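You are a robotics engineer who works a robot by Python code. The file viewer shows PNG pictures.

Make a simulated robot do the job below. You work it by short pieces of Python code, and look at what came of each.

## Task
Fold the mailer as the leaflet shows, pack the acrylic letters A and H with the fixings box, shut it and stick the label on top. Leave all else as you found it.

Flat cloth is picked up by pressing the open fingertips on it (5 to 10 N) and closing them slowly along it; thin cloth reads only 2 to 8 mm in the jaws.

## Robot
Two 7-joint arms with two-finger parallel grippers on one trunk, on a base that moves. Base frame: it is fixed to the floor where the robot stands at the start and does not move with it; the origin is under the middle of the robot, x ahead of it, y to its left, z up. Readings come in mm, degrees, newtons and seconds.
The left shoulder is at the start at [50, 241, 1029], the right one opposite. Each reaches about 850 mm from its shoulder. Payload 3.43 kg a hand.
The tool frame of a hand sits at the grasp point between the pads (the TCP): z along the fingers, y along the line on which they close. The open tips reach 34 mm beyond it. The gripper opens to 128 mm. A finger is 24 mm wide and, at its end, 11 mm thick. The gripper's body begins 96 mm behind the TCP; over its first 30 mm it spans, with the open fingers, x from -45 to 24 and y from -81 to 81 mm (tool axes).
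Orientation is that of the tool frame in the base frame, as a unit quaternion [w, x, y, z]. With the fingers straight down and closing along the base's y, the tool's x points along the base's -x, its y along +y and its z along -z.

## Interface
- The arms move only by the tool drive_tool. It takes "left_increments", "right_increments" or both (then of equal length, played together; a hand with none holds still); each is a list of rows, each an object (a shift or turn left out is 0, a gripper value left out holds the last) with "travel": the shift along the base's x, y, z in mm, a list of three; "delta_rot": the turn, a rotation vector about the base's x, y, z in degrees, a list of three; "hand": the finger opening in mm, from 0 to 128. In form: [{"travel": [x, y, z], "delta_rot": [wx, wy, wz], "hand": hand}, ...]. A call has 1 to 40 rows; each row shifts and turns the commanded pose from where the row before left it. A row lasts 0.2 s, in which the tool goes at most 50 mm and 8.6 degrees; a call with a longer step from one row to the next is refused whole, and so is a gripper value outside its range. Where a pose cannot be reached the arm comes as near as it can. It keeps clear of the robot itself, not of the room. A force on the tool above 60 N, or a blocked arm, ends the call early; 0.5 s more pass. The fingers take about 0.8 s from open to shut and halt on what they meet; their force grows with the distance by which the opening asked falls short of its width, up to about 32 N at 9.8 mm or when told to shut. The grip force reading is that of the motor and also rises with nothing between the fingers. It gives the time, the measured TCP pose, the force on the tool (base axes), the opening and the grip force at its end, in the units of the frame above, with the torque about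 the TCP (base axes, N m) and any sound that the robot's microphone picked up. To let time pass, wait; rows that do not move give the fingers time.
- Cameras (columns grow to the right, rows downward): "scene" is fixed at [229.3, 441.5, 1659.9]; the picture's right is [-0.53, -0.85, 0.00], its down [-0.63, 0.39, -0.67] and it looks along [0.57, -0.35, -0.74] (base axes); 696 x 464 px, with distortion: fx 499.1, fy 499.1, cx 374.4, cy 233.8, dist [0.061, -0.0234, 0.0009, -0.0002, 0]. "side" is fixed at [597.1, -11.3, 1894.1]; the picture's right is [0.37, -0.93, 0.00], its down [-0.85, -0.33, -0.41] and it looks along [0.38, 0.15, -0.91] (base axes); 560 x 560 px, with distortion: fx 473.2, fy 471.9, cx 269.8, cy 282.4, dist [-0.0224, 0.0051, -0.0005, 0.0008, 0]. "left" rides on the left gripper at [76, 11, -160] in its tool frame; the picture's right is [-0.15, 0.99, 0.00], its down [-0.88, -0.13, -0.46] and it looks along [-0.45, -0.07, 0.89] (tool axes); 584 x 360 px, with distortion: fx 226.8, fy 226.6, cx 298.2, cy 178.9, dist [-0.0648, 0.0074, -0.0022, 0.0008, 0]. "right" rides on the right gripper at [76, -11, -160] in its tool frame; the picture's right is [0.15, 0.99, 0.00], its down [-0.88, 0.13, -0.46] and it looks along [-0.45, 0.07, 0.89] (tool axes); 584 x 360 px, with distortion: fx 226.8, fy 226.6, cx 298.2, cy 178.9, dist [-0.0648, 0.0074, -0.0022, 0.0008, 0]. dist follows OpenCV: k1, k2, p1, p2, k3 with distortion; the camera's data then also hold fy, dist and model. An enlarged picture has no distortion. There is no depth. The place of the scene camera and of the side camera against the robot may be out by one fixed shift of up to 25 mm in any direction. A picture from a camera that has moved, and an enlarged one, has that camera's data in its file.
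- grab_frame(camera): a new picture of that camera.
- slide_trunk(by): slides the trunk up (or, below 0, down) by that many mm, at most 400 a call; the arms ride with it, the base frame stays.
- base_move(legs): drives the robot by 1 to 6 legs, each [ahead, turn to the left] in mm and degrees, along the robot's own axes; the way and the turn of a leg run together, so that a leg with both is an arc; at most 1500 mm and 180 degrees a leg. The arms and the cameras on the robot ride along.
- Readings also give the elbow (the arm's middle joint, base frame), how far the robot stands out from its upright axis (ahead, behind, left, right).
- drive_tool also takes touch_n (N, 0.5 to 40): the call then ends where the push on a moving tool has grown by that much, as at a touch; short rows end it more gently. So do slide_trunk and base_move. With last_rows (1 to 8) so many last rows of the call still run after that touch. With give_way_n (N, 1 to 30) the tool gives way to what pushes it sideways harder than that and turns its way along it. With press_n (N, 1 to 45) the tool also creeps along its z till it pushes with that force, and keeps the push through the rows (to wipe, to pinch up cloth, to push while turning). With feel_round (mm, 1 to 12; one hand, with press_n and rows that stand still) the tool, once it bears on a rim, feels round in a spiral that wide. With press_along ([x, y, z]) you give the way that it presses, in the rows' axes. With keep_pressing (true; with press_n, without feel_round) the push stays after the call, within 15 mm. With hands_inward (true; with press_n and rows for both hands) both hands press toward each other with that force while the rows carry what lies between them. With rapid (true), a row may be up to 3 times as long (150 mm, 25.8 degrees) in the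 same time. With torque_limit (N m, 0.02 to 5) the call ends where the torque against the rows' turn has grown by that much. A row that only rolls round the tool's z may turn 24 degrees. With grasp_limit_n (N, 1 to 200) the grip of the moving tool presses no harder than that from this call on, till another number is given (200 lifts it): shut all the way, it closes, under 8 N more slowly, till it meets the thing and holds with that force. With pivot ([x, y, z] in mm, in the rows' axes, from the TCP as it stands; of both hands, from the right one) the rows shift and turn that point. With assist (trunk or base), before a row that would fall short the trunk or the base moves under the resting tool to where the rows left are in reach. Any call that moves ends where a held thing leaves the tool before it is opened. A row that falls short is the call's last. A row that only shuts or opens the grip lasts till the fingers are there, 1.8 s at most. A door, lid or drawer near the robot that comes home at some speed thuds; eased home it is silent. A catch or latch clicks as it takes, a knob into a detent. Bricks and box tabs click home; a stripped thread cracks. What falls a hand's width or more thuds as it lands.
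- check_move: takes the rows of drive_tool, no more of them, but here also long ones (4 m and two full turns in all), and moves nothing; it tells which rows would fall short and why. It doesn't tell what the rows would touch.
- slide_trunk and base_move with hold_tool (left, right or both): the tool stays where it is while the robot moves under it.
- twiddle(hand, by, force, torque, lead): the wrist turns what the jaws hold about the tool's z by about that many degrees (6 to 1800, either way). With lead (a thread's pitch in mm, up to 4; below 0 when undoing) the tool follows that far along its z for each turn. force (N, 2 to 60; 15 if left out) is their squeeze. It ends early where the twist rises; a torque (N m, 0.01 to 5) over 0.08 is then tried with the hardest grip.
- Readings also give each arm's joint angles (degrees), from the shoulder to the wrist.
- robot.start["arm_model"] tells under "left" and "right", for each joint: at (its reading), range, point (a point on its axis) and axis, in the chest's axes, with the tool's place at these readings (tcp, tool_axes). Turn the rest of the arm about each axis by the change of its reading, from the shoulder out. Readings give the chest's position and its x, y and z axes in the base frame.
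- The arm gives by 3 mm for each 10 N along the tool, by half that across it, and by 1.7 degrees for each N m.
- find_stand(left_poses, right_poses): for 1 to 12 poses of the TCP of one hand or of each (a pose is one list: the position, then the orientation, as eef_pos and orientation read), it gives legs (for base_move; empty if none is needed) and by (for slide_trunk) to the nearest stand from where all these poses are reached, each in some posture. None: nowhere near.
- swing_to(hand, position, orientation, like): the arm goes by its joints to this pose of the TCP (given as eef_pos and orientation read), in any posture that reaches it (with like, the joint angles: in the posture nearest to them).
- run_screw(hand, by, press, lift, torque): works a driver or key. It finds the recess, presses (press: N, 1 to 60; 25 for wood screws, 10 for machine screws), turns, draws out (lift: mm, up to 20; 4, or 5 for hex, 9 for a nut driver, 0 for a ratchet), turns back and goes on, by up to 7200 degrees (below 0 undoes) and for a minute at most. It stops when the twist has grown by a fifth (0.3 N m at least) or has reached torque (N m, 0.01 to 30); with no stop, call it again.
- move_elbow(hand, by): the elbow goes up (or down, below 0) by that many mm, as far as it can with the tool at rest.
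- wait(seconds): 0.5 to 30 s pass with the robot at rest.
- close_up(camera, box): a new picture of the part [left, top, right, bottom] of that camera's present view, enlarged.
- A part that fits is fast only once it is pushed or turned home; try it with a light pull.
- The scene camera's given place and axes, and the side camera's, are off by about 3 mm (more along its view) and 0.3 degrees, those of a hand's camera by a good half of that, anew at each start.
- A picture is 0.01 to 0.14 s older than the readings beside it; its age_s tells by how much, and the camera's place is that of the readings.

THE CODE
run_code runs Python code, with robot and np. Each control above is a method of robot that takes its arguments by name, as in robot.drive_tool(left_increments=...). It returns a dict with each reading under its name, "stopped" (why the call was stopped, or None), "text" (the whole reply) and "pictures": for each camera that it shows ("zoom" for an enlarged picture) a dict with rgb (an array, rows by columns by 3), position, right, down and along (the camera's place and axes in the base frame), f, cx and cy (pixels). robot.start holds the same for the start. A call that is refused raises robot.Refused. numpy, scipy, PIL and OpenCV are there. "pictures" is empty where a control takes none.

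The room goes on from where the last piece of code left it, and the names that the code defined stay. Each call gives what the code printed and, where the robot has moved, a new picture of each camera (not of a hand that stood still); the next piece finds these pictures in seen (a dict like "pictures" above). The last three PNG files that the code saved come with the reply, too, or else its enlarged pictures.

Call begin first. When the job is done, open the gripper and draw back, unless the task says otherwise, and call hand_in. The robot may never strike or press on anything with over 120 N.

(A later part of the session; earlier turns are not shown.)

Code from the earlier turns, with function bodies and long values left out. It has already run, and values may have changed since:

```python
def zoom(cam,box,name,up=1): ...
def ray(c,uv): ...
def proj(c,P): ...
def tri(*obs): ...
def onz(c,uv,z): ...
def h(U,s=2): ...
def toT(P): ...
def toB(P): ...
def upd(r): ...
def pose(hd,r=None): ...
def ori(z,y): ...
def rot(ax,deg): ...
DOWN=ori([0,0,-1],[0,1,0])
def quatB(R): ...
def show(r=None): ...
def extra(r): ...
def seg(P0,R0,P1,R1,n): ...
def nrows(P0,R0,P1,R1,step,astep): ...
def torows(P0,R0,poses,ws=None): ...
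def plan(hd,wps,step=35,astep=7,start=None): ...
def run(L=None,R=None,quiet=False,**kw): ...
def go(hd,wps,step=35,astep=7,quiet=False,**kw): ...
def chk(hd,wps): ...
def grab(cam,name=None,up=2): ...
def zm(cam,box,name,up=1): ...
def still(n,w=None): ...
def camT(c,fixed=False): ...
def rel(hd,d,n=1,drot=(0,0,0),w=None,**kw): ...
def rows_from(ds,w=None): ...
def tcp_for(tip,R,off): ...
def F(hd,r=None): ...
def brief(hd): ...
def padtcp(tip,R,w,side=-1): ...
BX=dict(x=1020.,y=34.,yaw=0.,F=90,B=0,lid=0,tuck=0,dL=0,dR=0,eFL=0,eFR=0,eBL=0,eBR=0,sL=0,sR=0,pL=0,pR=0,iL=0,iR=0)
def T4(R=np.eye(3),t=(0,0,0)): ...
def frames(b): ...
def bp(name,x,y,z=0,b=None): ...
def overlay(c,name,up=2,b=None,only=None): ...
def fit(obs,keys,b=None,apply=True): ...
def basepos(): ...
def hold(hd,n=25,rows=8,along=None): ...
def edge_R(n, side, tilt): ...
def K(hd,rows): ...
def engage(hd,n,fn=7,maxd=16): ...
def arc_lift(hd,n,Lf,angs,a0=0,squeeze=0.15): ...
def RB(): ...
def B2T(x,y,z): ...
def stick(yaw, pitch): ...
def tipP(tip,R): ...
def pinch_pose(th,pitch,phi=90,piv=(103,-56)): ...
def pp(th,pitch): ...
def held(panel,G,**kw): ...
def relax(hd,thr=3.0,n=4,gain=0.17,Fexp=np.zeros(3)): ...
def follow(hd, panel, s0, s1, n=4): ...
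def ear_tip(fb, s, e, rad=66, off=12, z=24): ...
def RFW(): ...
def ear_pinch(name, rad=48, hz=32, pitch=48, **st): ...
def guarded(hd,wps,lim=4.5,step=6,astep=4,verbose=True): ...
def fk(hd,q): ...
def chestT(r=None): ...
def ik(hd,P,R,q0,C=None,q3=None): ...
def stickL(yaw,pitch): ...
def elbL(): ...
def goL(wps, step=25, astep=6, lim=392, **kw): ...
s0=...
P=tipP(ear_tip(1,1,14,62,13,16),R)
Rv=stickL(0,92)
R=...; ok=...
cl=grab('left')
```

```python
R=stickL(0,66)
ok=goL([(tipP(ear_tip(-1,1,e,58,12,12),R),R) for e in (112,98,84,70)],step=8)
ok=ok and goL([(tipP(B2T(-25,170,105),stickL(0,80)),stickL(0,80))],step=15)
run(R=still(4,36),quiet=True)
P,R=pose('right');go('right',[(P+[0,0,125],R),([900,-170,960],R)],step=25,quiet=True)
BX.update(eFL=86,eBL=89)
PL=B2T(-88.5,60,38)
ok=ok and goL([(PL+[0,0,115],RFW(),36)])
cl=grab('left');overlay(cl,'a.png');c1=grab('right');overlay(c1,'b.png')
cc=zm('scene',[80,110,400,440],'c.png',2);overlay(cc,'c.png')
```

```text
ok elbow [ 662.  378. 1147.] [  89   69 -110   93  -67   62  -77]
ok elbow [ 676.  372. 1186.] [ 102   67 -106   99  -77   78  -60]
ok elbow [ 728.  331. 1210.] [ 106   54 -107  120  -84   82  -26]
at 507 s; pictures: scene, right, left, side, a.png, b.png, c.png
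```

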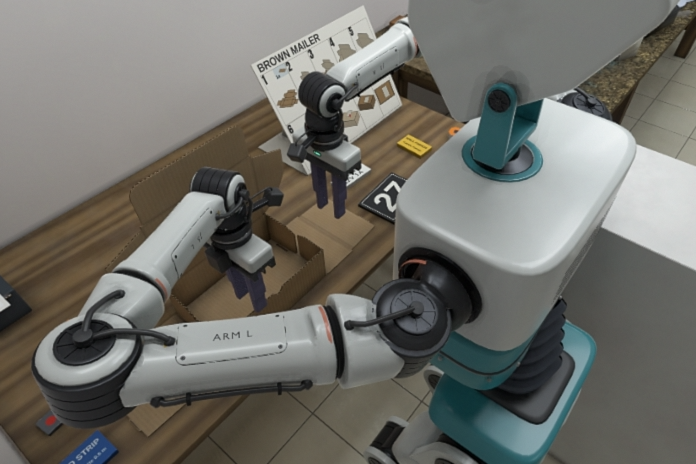

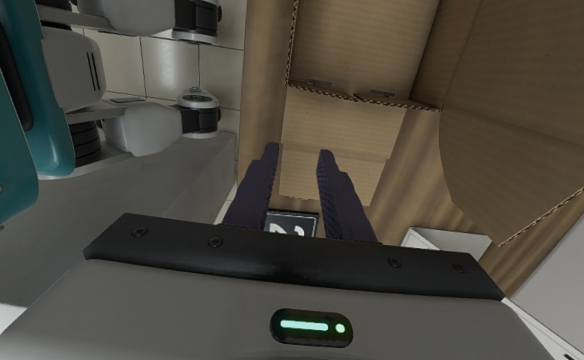

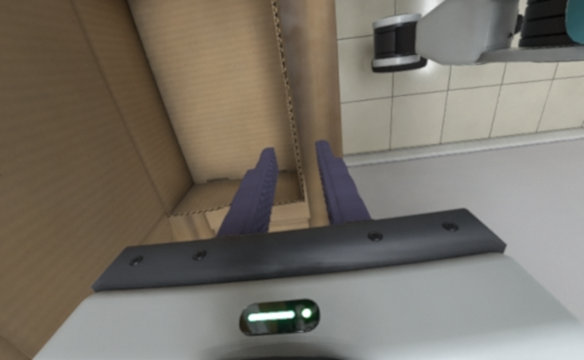

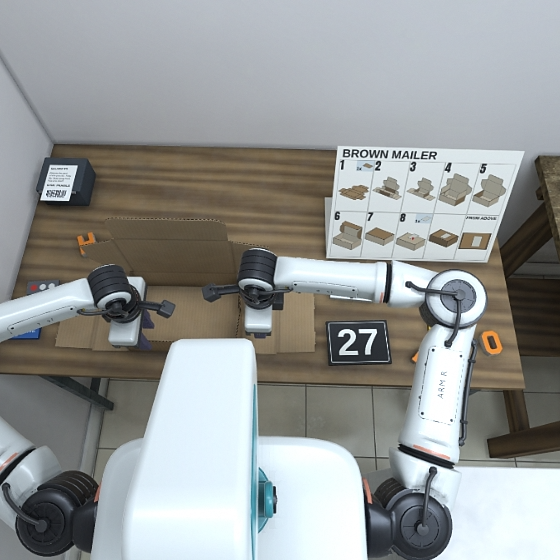

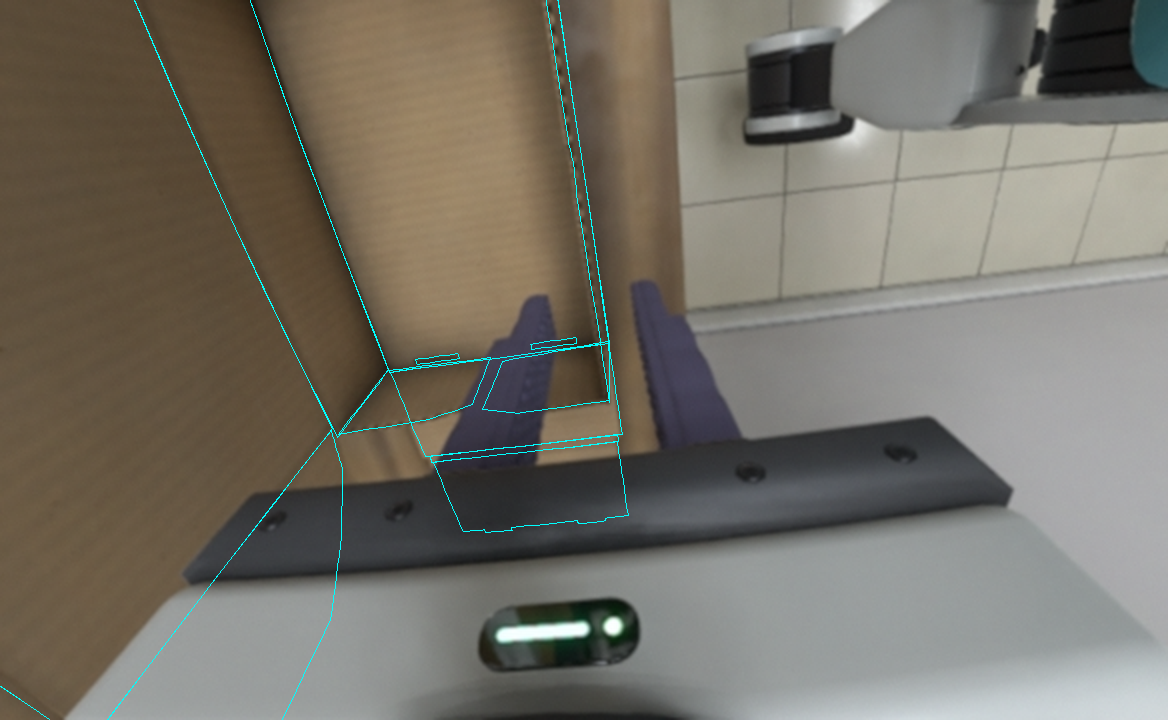

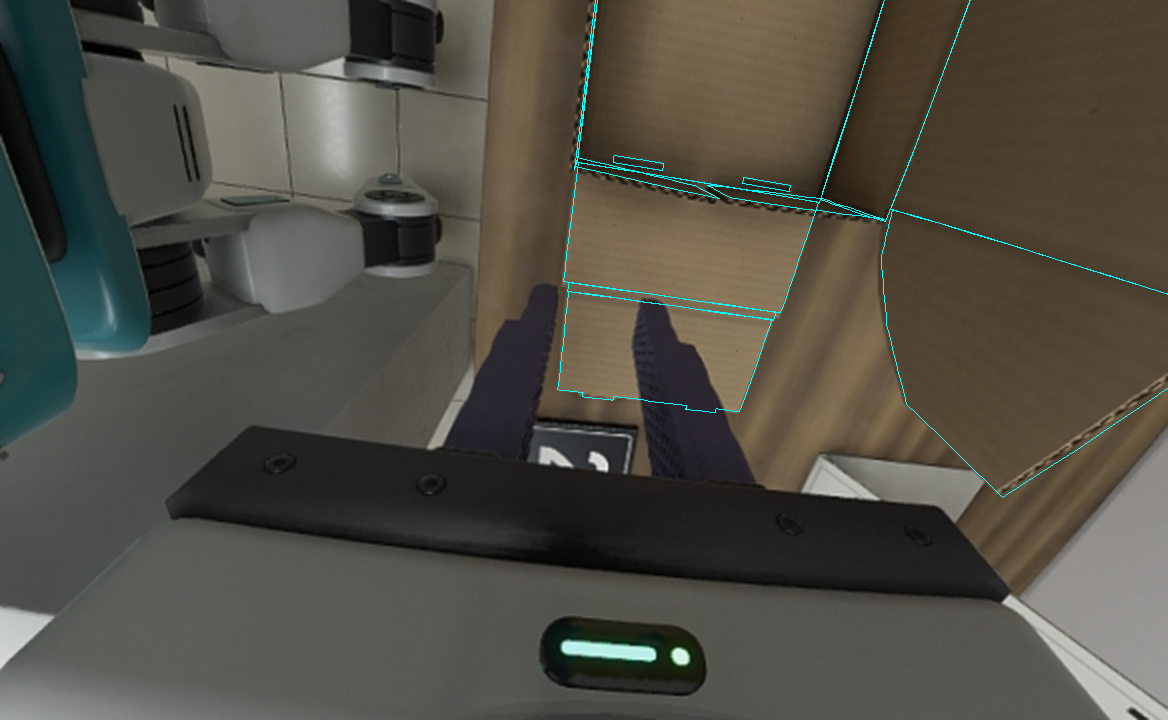

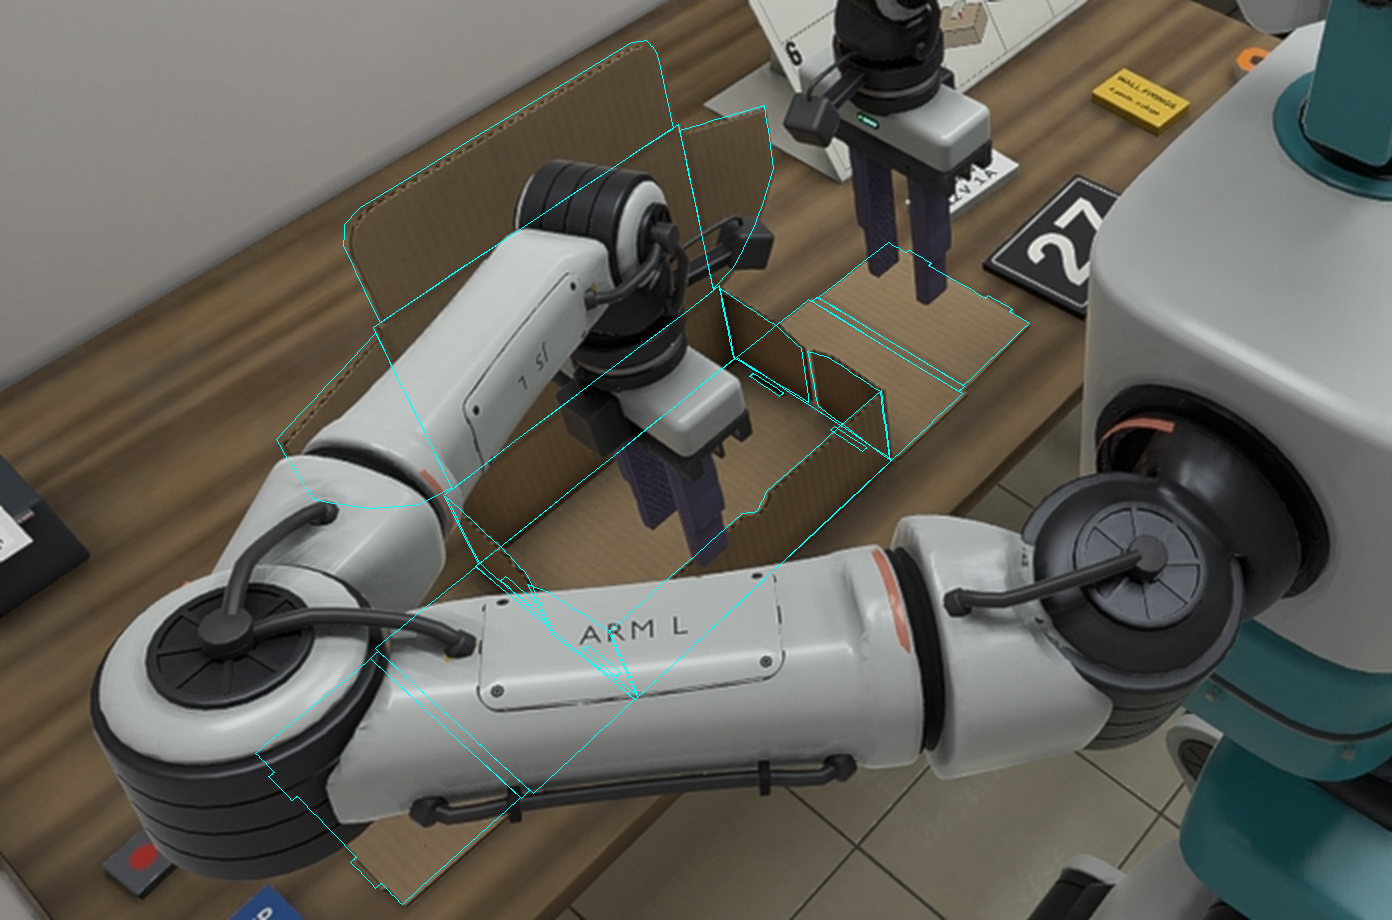

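```python
R=RFW();PL=B2T(-88,60,38)
go('left',[(PL+[0,0,60],R)],step=15,quiet=True)
go('left',[(PL,R)],step=6,touch_n=4,quiet=True)
run(L=still(6,0),grasp_limit_n=200,quiet=True);brief('left')
Rs=stick(62,42)
def lidtip(th,r=140,off=12,y=-95):
    a=np.radians(th);return tipP(B2T(88.5+r*np.cos(a)-off*np.sin(a),y,r*np.sin(a)+off*np.cos(a)),Rs)
go('right',[(lidtip(104)+[0,-15,20],Rs,0),(lidtip(98),Rs)],step=20,quiet=True)
ok=guarded('right',[(lidtip(t),Rs) for t in (88,78,68,62,57)],lim=5)
cs=zm('side',[40,140,340,390],'a.png',2);overlay(cs,'a.png',b=dict(BX,B=58))
go('right',[(lidtip(t),Rs) for t in (65,73,80,86,92,100)],step=5,quiet=True)
run(R=still(5),quiet=True)
BX['B']=88
cs=zm('side',[40,140,340,390],'b.png',2);overlay(cs,'b.png')
```

```text
left [875.9  77.1 819.4] F [ 0.3 -0.7  1.1] T [0.0, 0.01, -0.01] w 2.7 
0 right [1024.8  -89.3  944.8] F [ 0.1 -0.5  0.6] T [-0.02, 0.01, 0.0] w 0.1 
1 right [1047.7  -87.3  944.1] F [-1.  -0.2 -0.2] T [-0.02, -0.02, 0.04] w 0.1 
2 right [1075.2  -90.7  939.3] F [-0.5 -0.1 -0.1] T [-0.05, 0.03, 0.0] w 0.1 
3 right [1087.   -87.7  934.1] F [-1.   0.2  0. ] T [0.01, 0.02, 0.01] w 0.1 
4 right [1098.3  -88.7  927.2] F [-0.3 -0.8  0.5] T [-0.02, -0.02, -0.01] w 0.1
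at 528 s; pictures: scene, right, left, side, a.png, b.png
```

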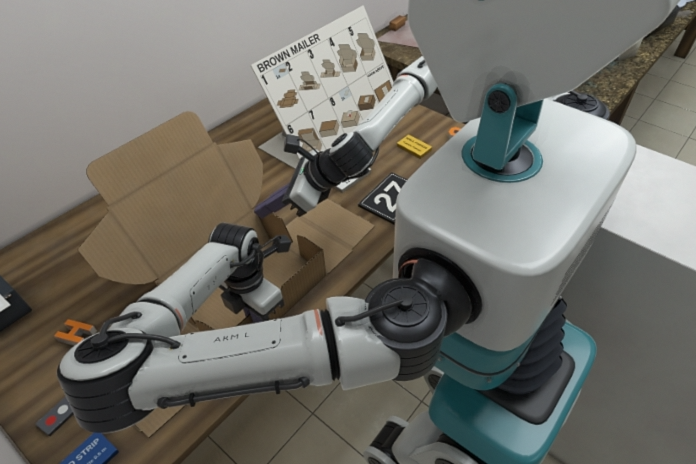

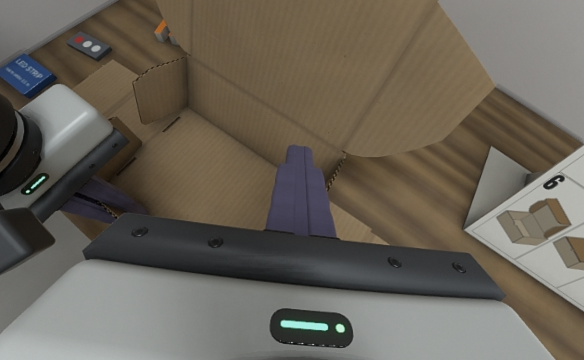

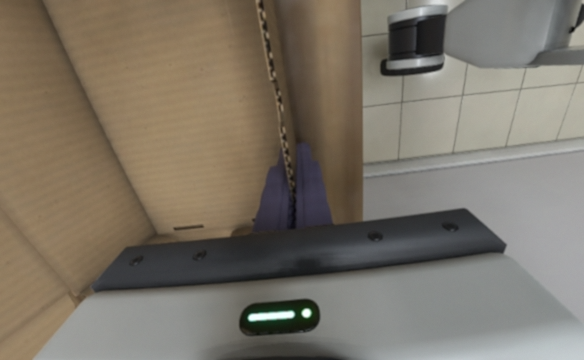

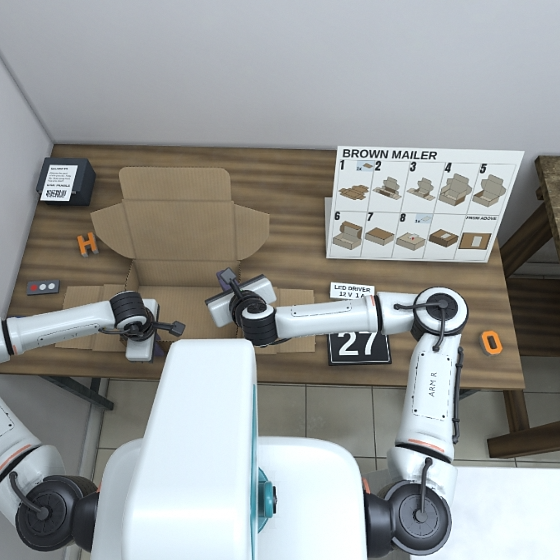

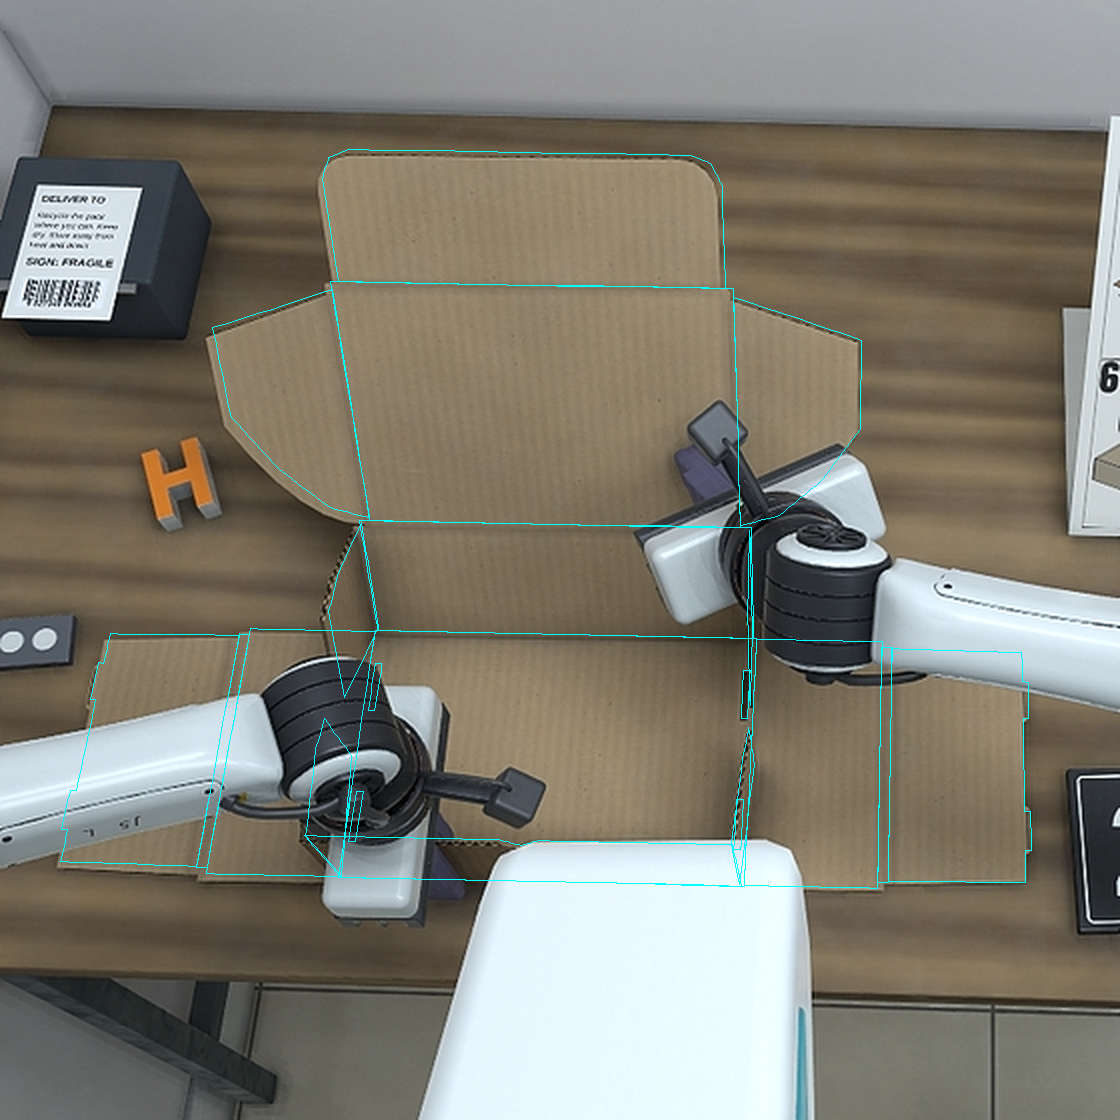

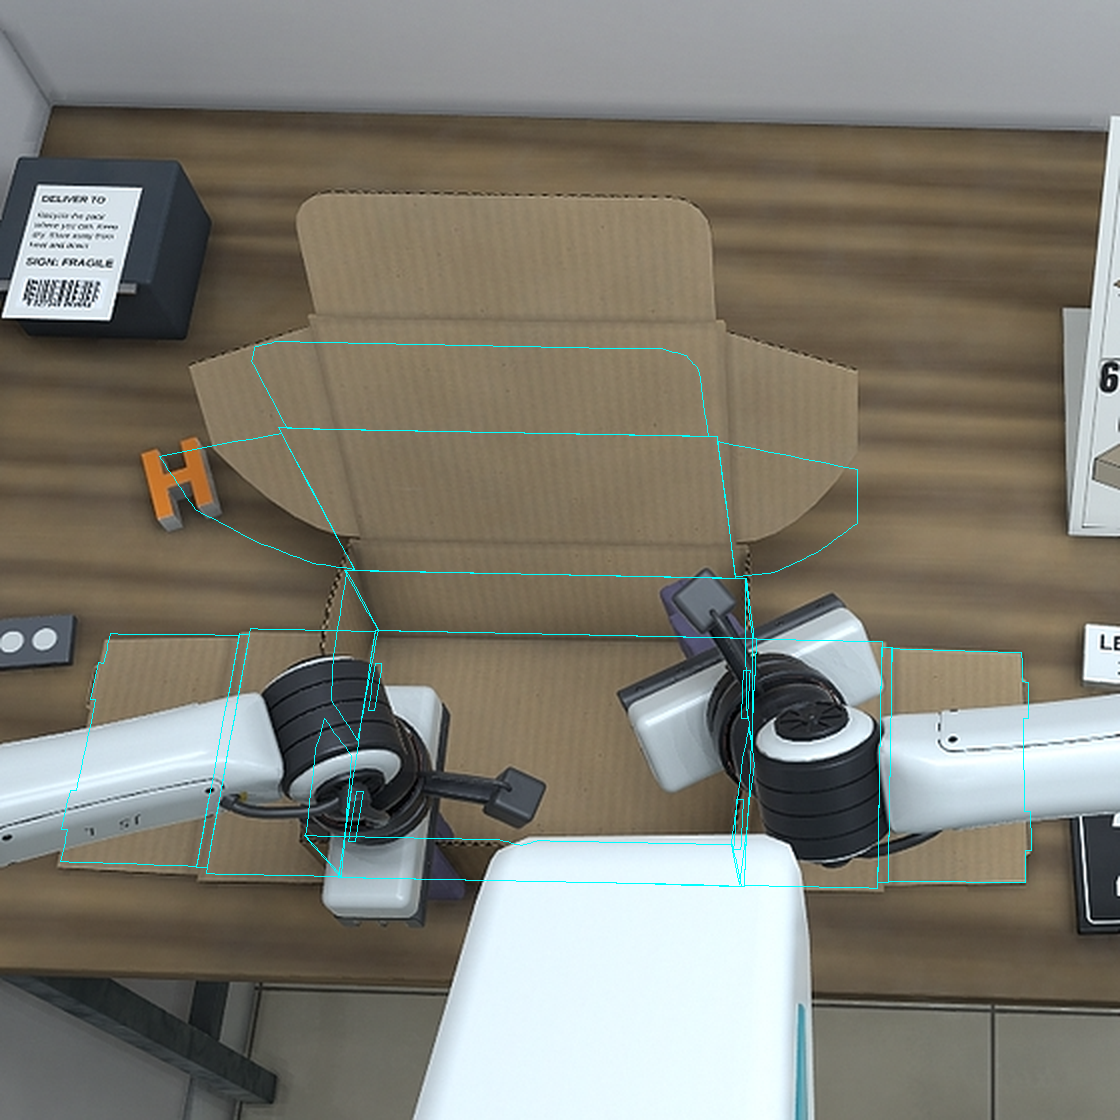

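```python
fit([(cs,h((190,367)),'dL',(137,79)),(cs,h((857,371)),'dR',(137,-79)),(cs,h((724,322)),'lid',(169.5,-125)),(cs,h((749,546)),'B',(88,-131)),(cs,h((350,540)),'B',(88,131)),(cs,h((1022,654)),'iR',(82,-90)),(cs,h((1027,881)),'iR',(-82,-90)),(cs,h((58,866)),'iL',(-82,90)),(cs,h((104,639)),'iL',(82,90))],['x','y','yaw','B','lid'])
RD=RB()@DOWN
E=bp('eBR',60,-62);print(E)
Pp=tipP(E+[0,0,-12],RD)
go('right',[([990,-125,975],stick(62,65),30),(Pp+[-15,0,70],RB()@rot('z',-100)@DOWN),(Pp+[-15,0,70],RD),(Pp+[0,0,50],RD)],step=25)
c1=zm('right',[180,60,420,240],'a.png',1.5);overlay(c1,'a.png',1.5)
```

```text
{'x': 963.7, 'y': 19.4, 'yaw': 0.8, 'B': 70.4, 'lid': -68.0} res [50.9  3.5 15.2  2.6  1.8  3.   1.8  1.1  1.1]
[1015.8 -113.1  859.3]
t 534.5 stopped: None
  left P [875.6  76.9 819.7] z [-0. -0. -1.] y [-1.   -0.01  0.  ] F [ 0.2 -0.8  0.2] w 2.7 gf 31.8 elb [ 740.  325. 1162.] q [  91   51 -112  116  -99   70  -24]
  right P [1017.8 -112.9  934.8] z [-0. -0. -1.] y [-0.01  1.   -0.  ] F [-0.8 -0.2 -0.1] w 30.0 gf 0.1 elb [ 854. -368. 1172.] q [  92    0  -92   60  -87   90 -120]
  >> right joints allow a turn about the tool's z of: [290.0, -50.0]
at 534 s; pictures: scene, right, side, a.png
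```

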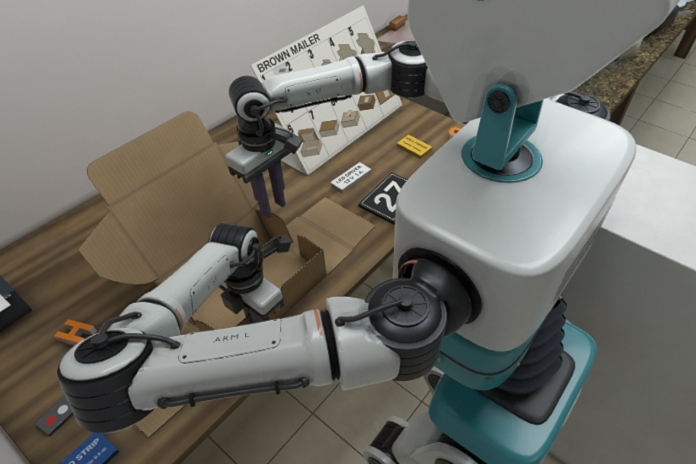

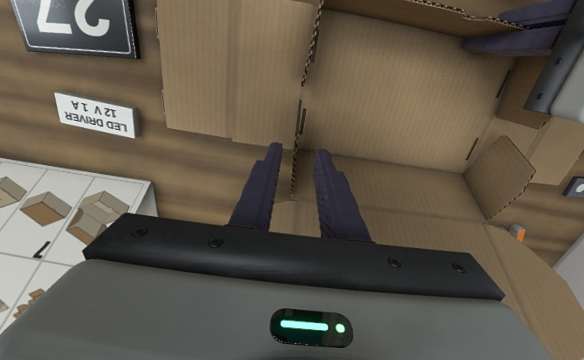

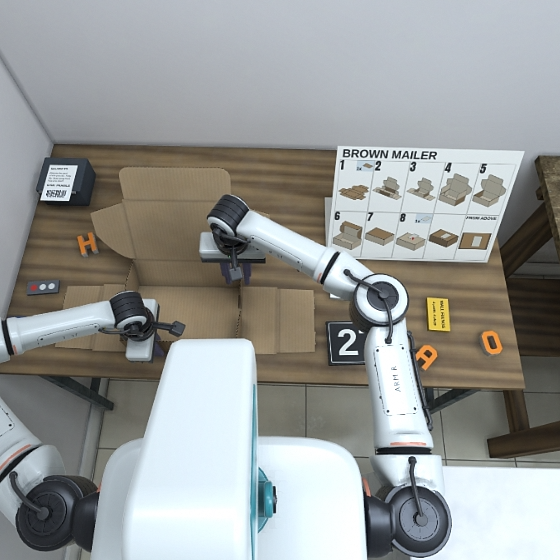

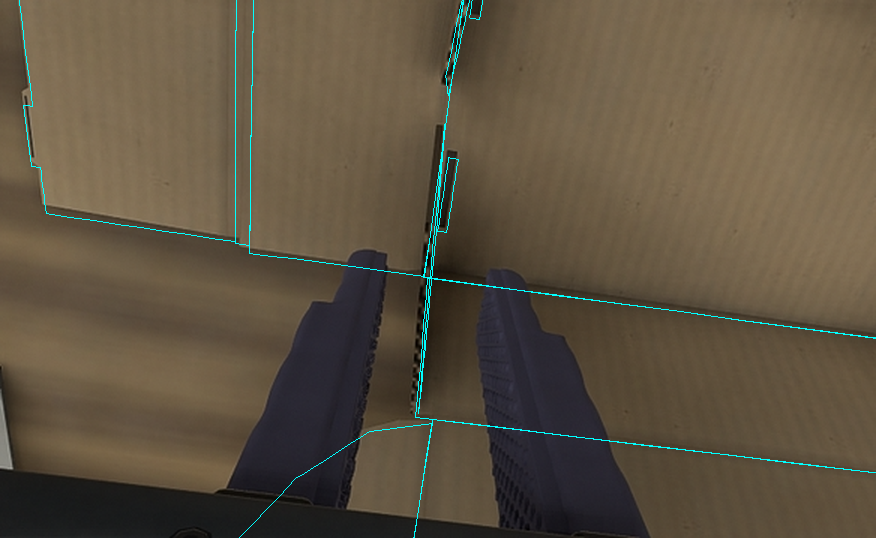

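```python
BX.update(lid=-2,x=963,yaw=0.6)
go('right',[(Pp+[0,-1,0],RD)],step=8,touch_n=3,quiet=True)
run(R=still(6,0),grasp_limit_n=12,quiet=True);brief('right')
s0=dict(B=70.4)
for s1 in [dict(B=78),dict(B=86),dict(B=90),dict(B=93)]:
    follow('right','eBR',s0,s1,n=2);s0=s1
    if s1['B']<90: relax('right',2.5)
    if np.linalg.norm(F('right'))>8: break
upd(robot.wait(seconds=8));brief('right')
cs=zm('side',[40,140,340,390],'a.png',2);overlay(cs,'a.png',b=dict(BX,**s0))
follow('right','eBR',s0,dict(B=82),n=4)
run(R=still(4,30),grasp_limit_n=200,quiet=True)
P,R=pose('right');go('right',[(P-60*R[:,2],R),(B2T(-20,-215,190),RD)],step=15,quiet=True)
BX['B']=78
cs=zm('side',[40,140,340,390],'b.png',2);overlay(cs,'b.png')
```

```text
right [1015.5 -114.4  878.8] F [0.2 1.6 0. ] T [0.17, 0.06, 0.05] w 2.2 
{'B': 78} right [1001.7 -114.4  873.2] F [-0.5  2.1  0.4] T [0.08, 0.05, 0.12] w 2.2 
right [1001.7 -114.4  873.2] F [-0.5  2.1  0.4] T [0.08, 0.05, 0.12] w 2.2 
{'B': 86} right [ 990.2 -115.6  866.8] F [-0.6  1.2  1.9] T [0.08, -0.03, 0.08] w 2.2 
right [ 990.2 -115.6  866.8] F [-0.6  1.2  1.9] T [0.08, -0.03, 0.08] w 2.2 
{'B': 90} right [ 984.2 -113.7  861.7] F [-2.3  2.3  2.6] T [-0.05, 0.05, 0.11] w 2.2 
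{'B': 93} right [ 981.  -113.4  858.6] F [-1.   0.4  2.6] T [-0.02, -0.06, 0.0] w 2.2 
right [ 980.9 -113.3  858.6] F [-1.7  0.7  2.5] T [-0.03, -0.06, 0.03] w 2.2 
{'B': 82} right [ 995.9 -114.8  871. ] F [-1.4  0.5 -0.3] T [0.03, 0.12, 0.07] w 2.2
at 561 s; pictures: scene, right, side, a.png, b.png
```

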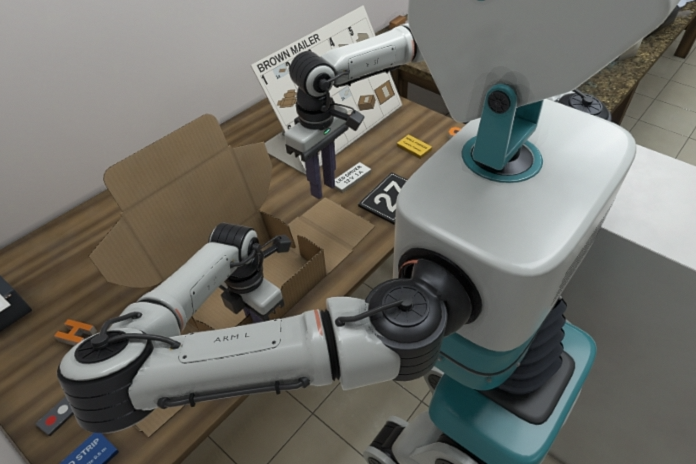

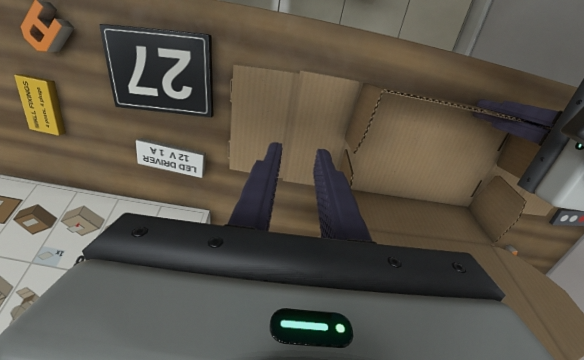

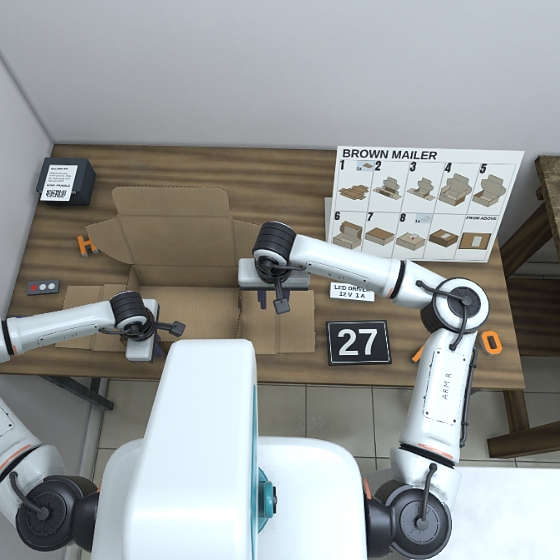

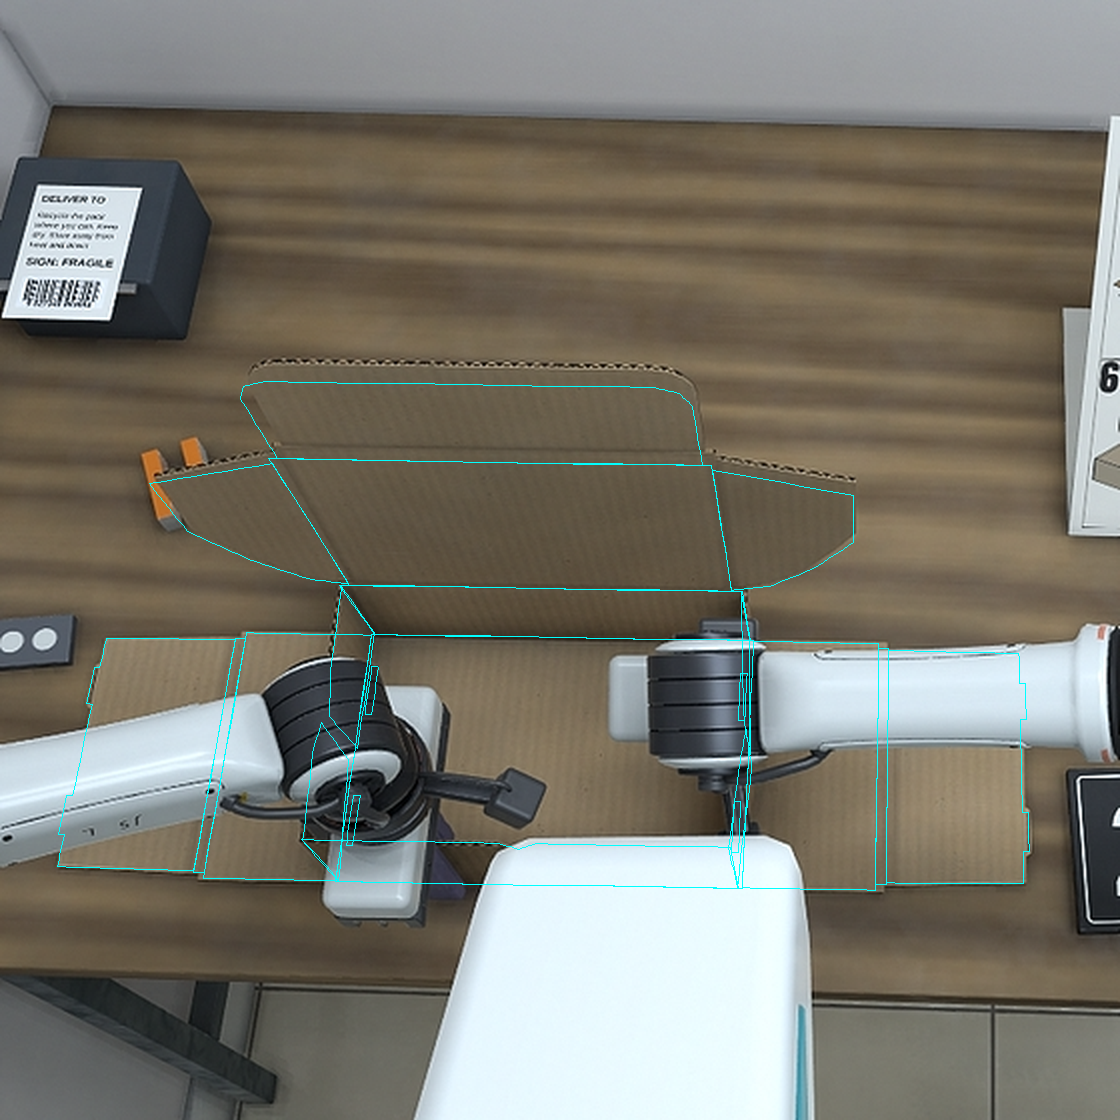

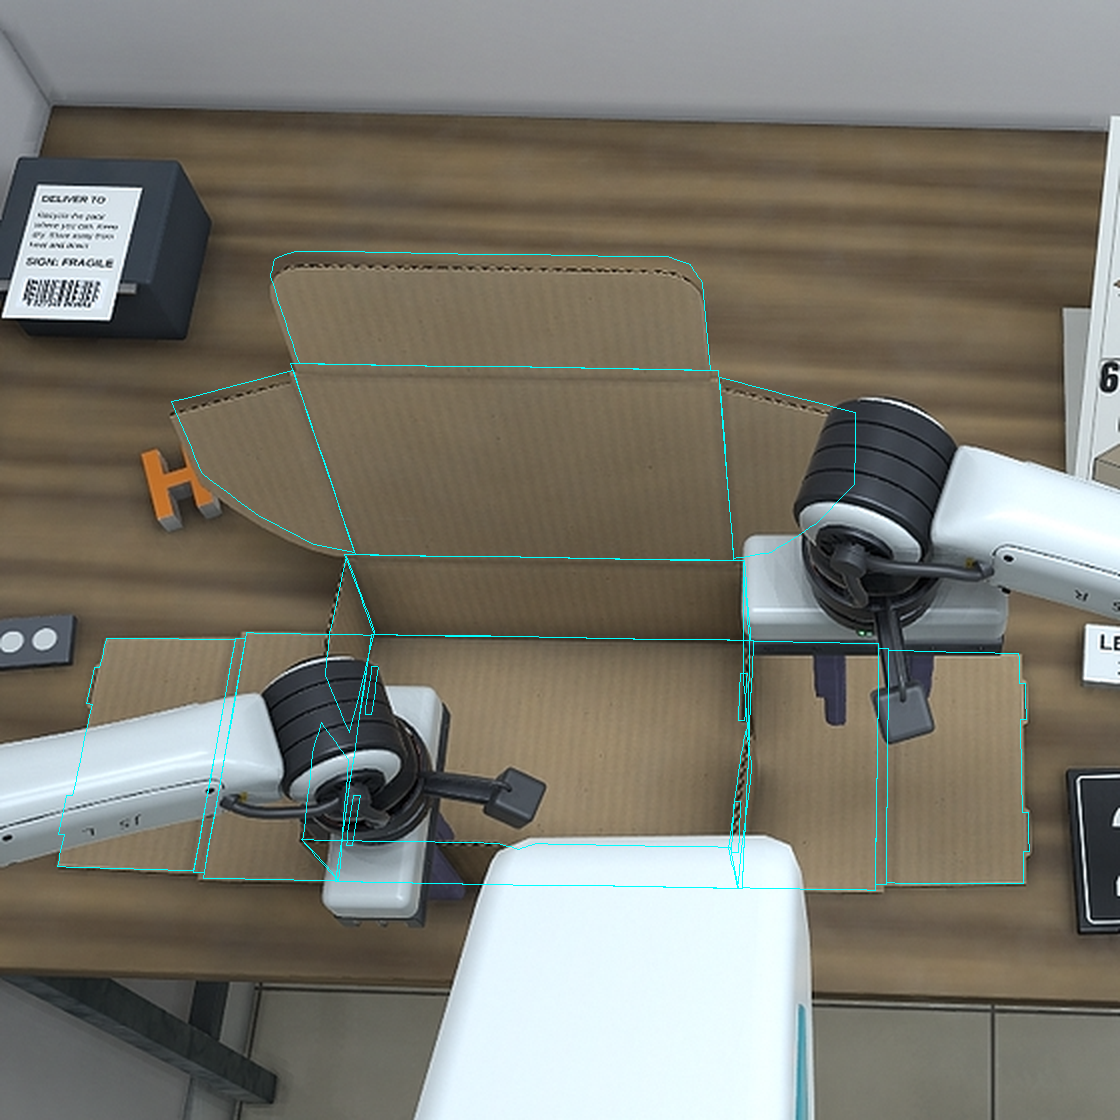

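```python
BX.update(B=79.5,lid=-2)
def roll_about(hd,pt,axis,deg,n=5,start=None):
    P,R=start or pose(hd);w=[]
    for i in range(n):
        Q=rot(axis,deg*(i+1)/n);w.append((pt+Q@(P-pt),Q@R))
    return w
def sideR(s,p):
    # closing direction across the side crease, hand leaning outward; camera toward the robot
    return RB()@rot('x',-s*(90-p))@DOWN
def side_tip(s,th,be,p):
    a,b_,pr=np.radians([th,th+be,p]);top=np.array([133+90*np.cos(a),90*np.sin(a)]);u=np.array([np.cos(b_),np.sin(b_)])
    if th+be<=p:
        t=top+94*u+35*np.array([-np.cos(pr),-np.sin(pr)])-12*np.array([-np.sin(pr),np.cos(pr)])
    else: t=top+59*u+12*np.array([np.sin(b_),-np.cos(b_)])
    return B2T(0,s*t[0],t[1])
R45=sideR(-1,45);print(R45[:,2])
go('right',[(tipP(B2T(-5,-345,110),sideR(-1,70)),sideR(-1,70),0),(tipP(B2T(0,-345,60),R45),R45)],step=20,quiet=True)
PL0=pose('left')
ok=guarded('left',roll_about('left',B2T(0,133,-1),RB()@[1,0,0],-10,4),lim=6)
show()
c1=grab('right');overlay(c1,'a.png')
cc=zm('scene',[200,150,400,330],'b.png',1.5)
```

```text
[-0.   0.7 -0.7]
0 left [875.9  76.7 824.6] F [ 0.2 -0.7 -0.4] T [0.17, 0.0, 0.01] w 2.7 
1 left [876.1  80.4 826.3] F [ 0.1  0.1 -0.2] T [0.2, -0.03, 0.02] w 2.7 
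2 left [874.4  80.1 829.2] F [ 1.   0.4 -0.1] T [0.28, -0.08, 0.03] w 2.7 
3 left [875.6  84.4 834.1] F [-0.1 -0.7 -1. ] T [0.22, 0.04, 0.03] w 2.7 
t 566.5 stopped: None
  left P [875.6  84.4 834.1] z [-0.01 -0.17 -0.98] y [-1.   -0.01  0.01] F [-0.1 -0.7 -1. ] w 2.7 gf 31.8 elb [ 704.  353. 1157.] q [  91   61 -109  117  -92   65  -35]
  right P [ 968.  -350.2  867.3] z [-0.02  0.71 -0.71] y [-0.01  0.71  0.71] F [0.1 0.5 1.5] w 0.2 gf 23.7 elb [ 708. -647. 1095.] q [  66   60  -80   89  -57   62 -166]
  >> left joints allow a turn about the tool's z of: [130.0, -200.0]
at 567 s; pictures: scene, right, left, side, a.png, b.png
```

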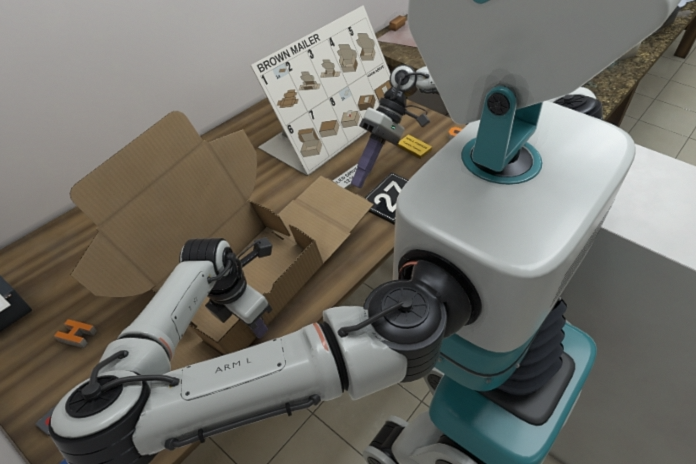

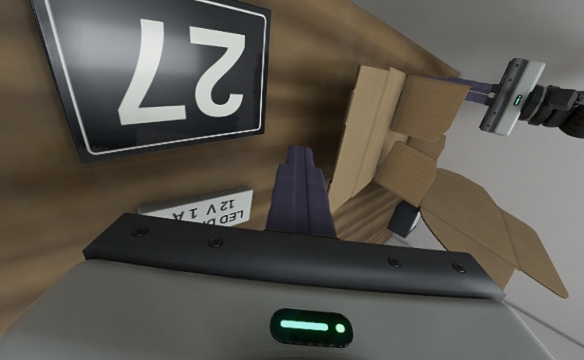

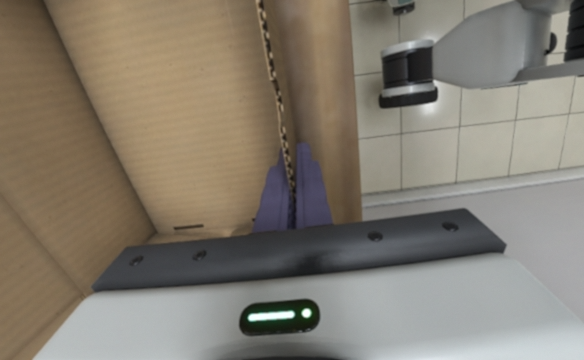

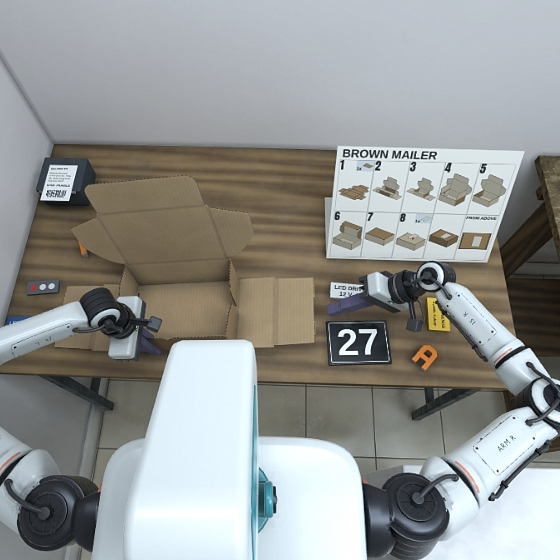

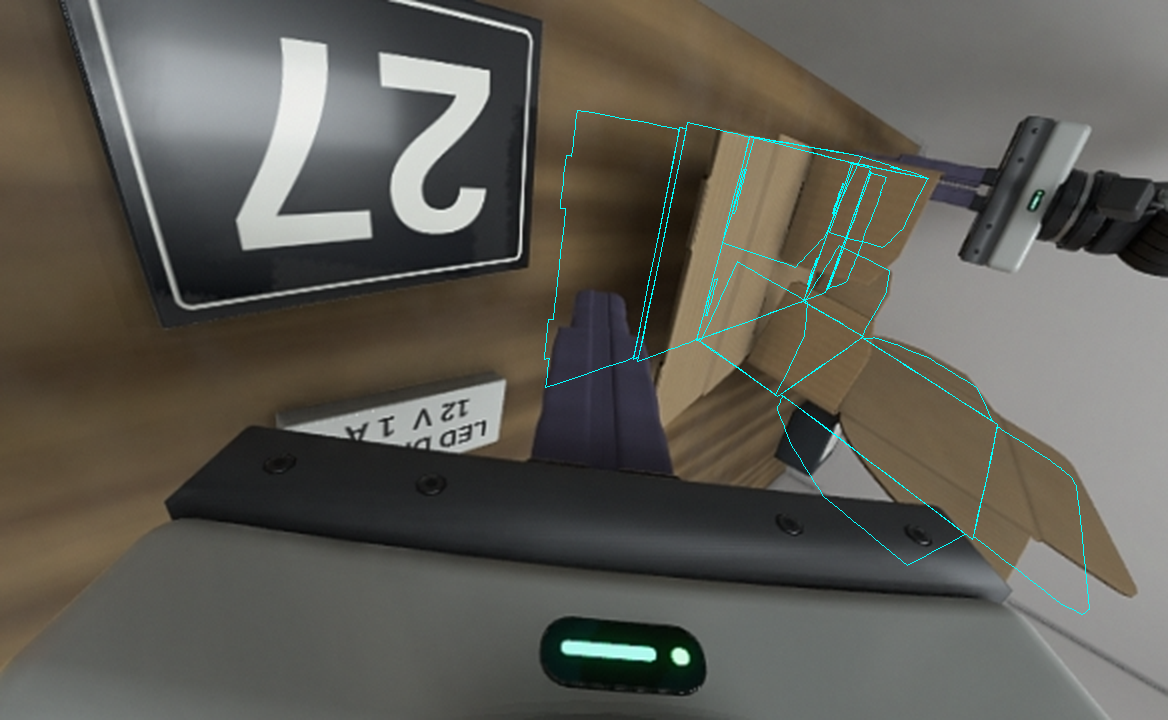

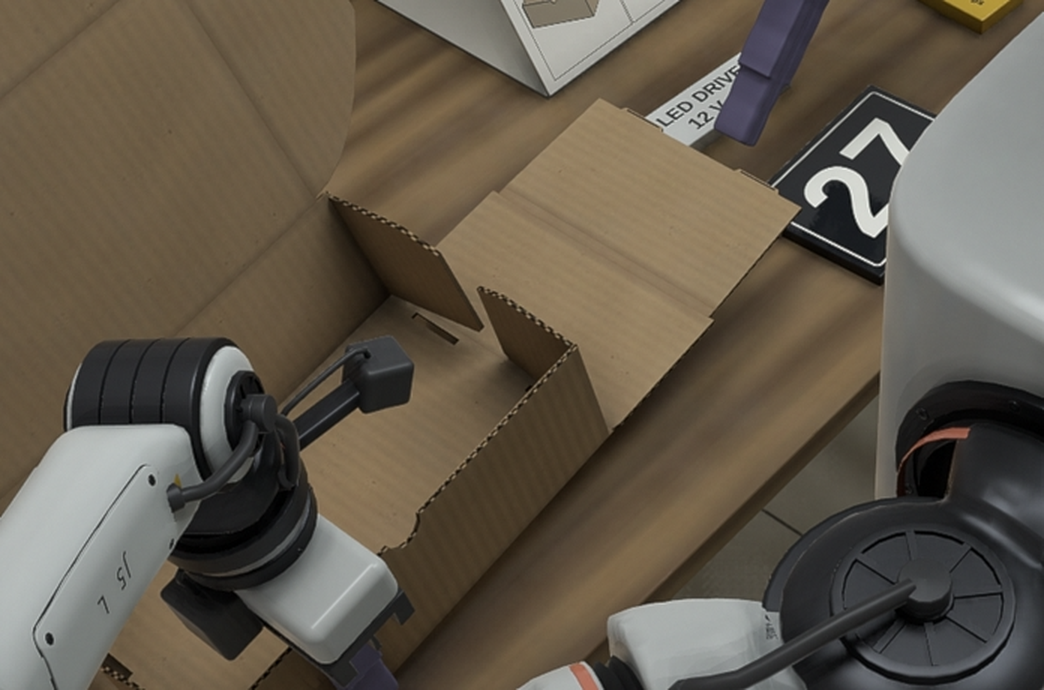

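```python
t0=side_tip(-1,15,0,45);print(t0)
ok=guarded('right',[(tipP(B2T(0,-320,22),R45),R45),(tipP(t0+[0,0,2],R45),R45)],lim=3)
if ok:
    P,R=pose('left')
    ok=guarded('left',seg(P,R,PL0[0],PL0[1],4),lim=6);brief('right')
if ok:
    w=[]
    for th,be in [(20,4),(28,8),(36,12),(44,15),(52,17)]:
        p=float(np.clip(th+be-5,45,70));R=sideR(-1,p);w.append((tipP(side_tip(-1,th,be,p),R),R))
    ok=guarded('right',w,lim=4)
show()
b=dict(BX,sR=52,pR=8,iR=9)
c1=grab('right');overlay(c1,'a.png',b=b)
cc=zm('scene',[200,150,400,330],'b.png',1.5);overlay(cc,'b.png',1.5,b=b)
```

```text
[ 966.1 -275.   796.4]
0 right [ 968.1 -325.7  830. ] F [ 0.3  0.3 -0.3] T [-0.0, -0.03, -0.03] w 0.2 
1 right [ 966.1 -298.2  822. ] F [-0.2  0.2 -0.4] T [-0.01, -0.01, -0.01] w 0.2 
0 left [875.2  83.9 831. ] F [-0.5  0.1 -0.5] T [0.28, -0.05, 0.07] w 2.7 
1 left [875.5  79.9 827.1] F [ 0.4  1.  -0.6] T [0.16, -0.02, 0.06] w 2.7 
2 left [875.8  78.8 823.4] F [0.8 0.5 0.3] T [0.03, -0.01, 0.05] w 2.7 
3 left [873.2  75.8 822.4] F [ 0.4 -0.3  0.6] T [-0.1, 0.02, -0.02] w 2.7 
right [ 965.7 -297.8  821.8] F [ 0.4 -0.4 -0.6] T [-0.03, -0.02, -0.01] w 0.2 
0 right [ 967.5 -290.4  840.5] F [-0.4 -0.4 -0.3] T [-0.04, -0.01, 0.0] w 0.2 
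1 right [ 965.3 -278.9  871.5] F [ 0.1 -0.4 -1.9] T [-0.01, 0.0, -0.01] w 0.2 
2 right [ 964.4 -259.1  894.1] F [ 1.2 -1.5 -0.3] T [-0.05, 0.01, 0.01] w 0.2 
3 right [ 967.8 -238.4  916.7] F [ 0.4 -0.8 -0.9] T [-0.0, -0.01, 0.03] w 0.2 
4 right [ 965.9 -216.4  932.7] F [-1.2 -1.2 -0.3] T [0.01, -0.0, -0.03] w 0.2 
t 581.4 stopped: None
  left P [872.8  76.2 822.3] z [-0.  0. -1.] y [-1.   -0.01  0.  ] F [-1.   0.4 -1.3] w 2.7 gf 31.9 elb [ 740.  326. 1158.] q [  90   52 -111  117 -100   71  -24]
  right P [ 965.9 -216.4  932.7] z [-0.    0.44 -0.9 ] y [-0.01  0.9   0.44] F [-1.2 -1.2 -0.3] w 0.2 gf 23.3 elb [ 796. -568. 1151.] q [  87   40  -89   99  -79   67 -124]
  >> right joints allow a turn about the tool's z of: [330.0, -50.0]
at 581 s; pictures: scene, right, left, side, a.png, b.png
```

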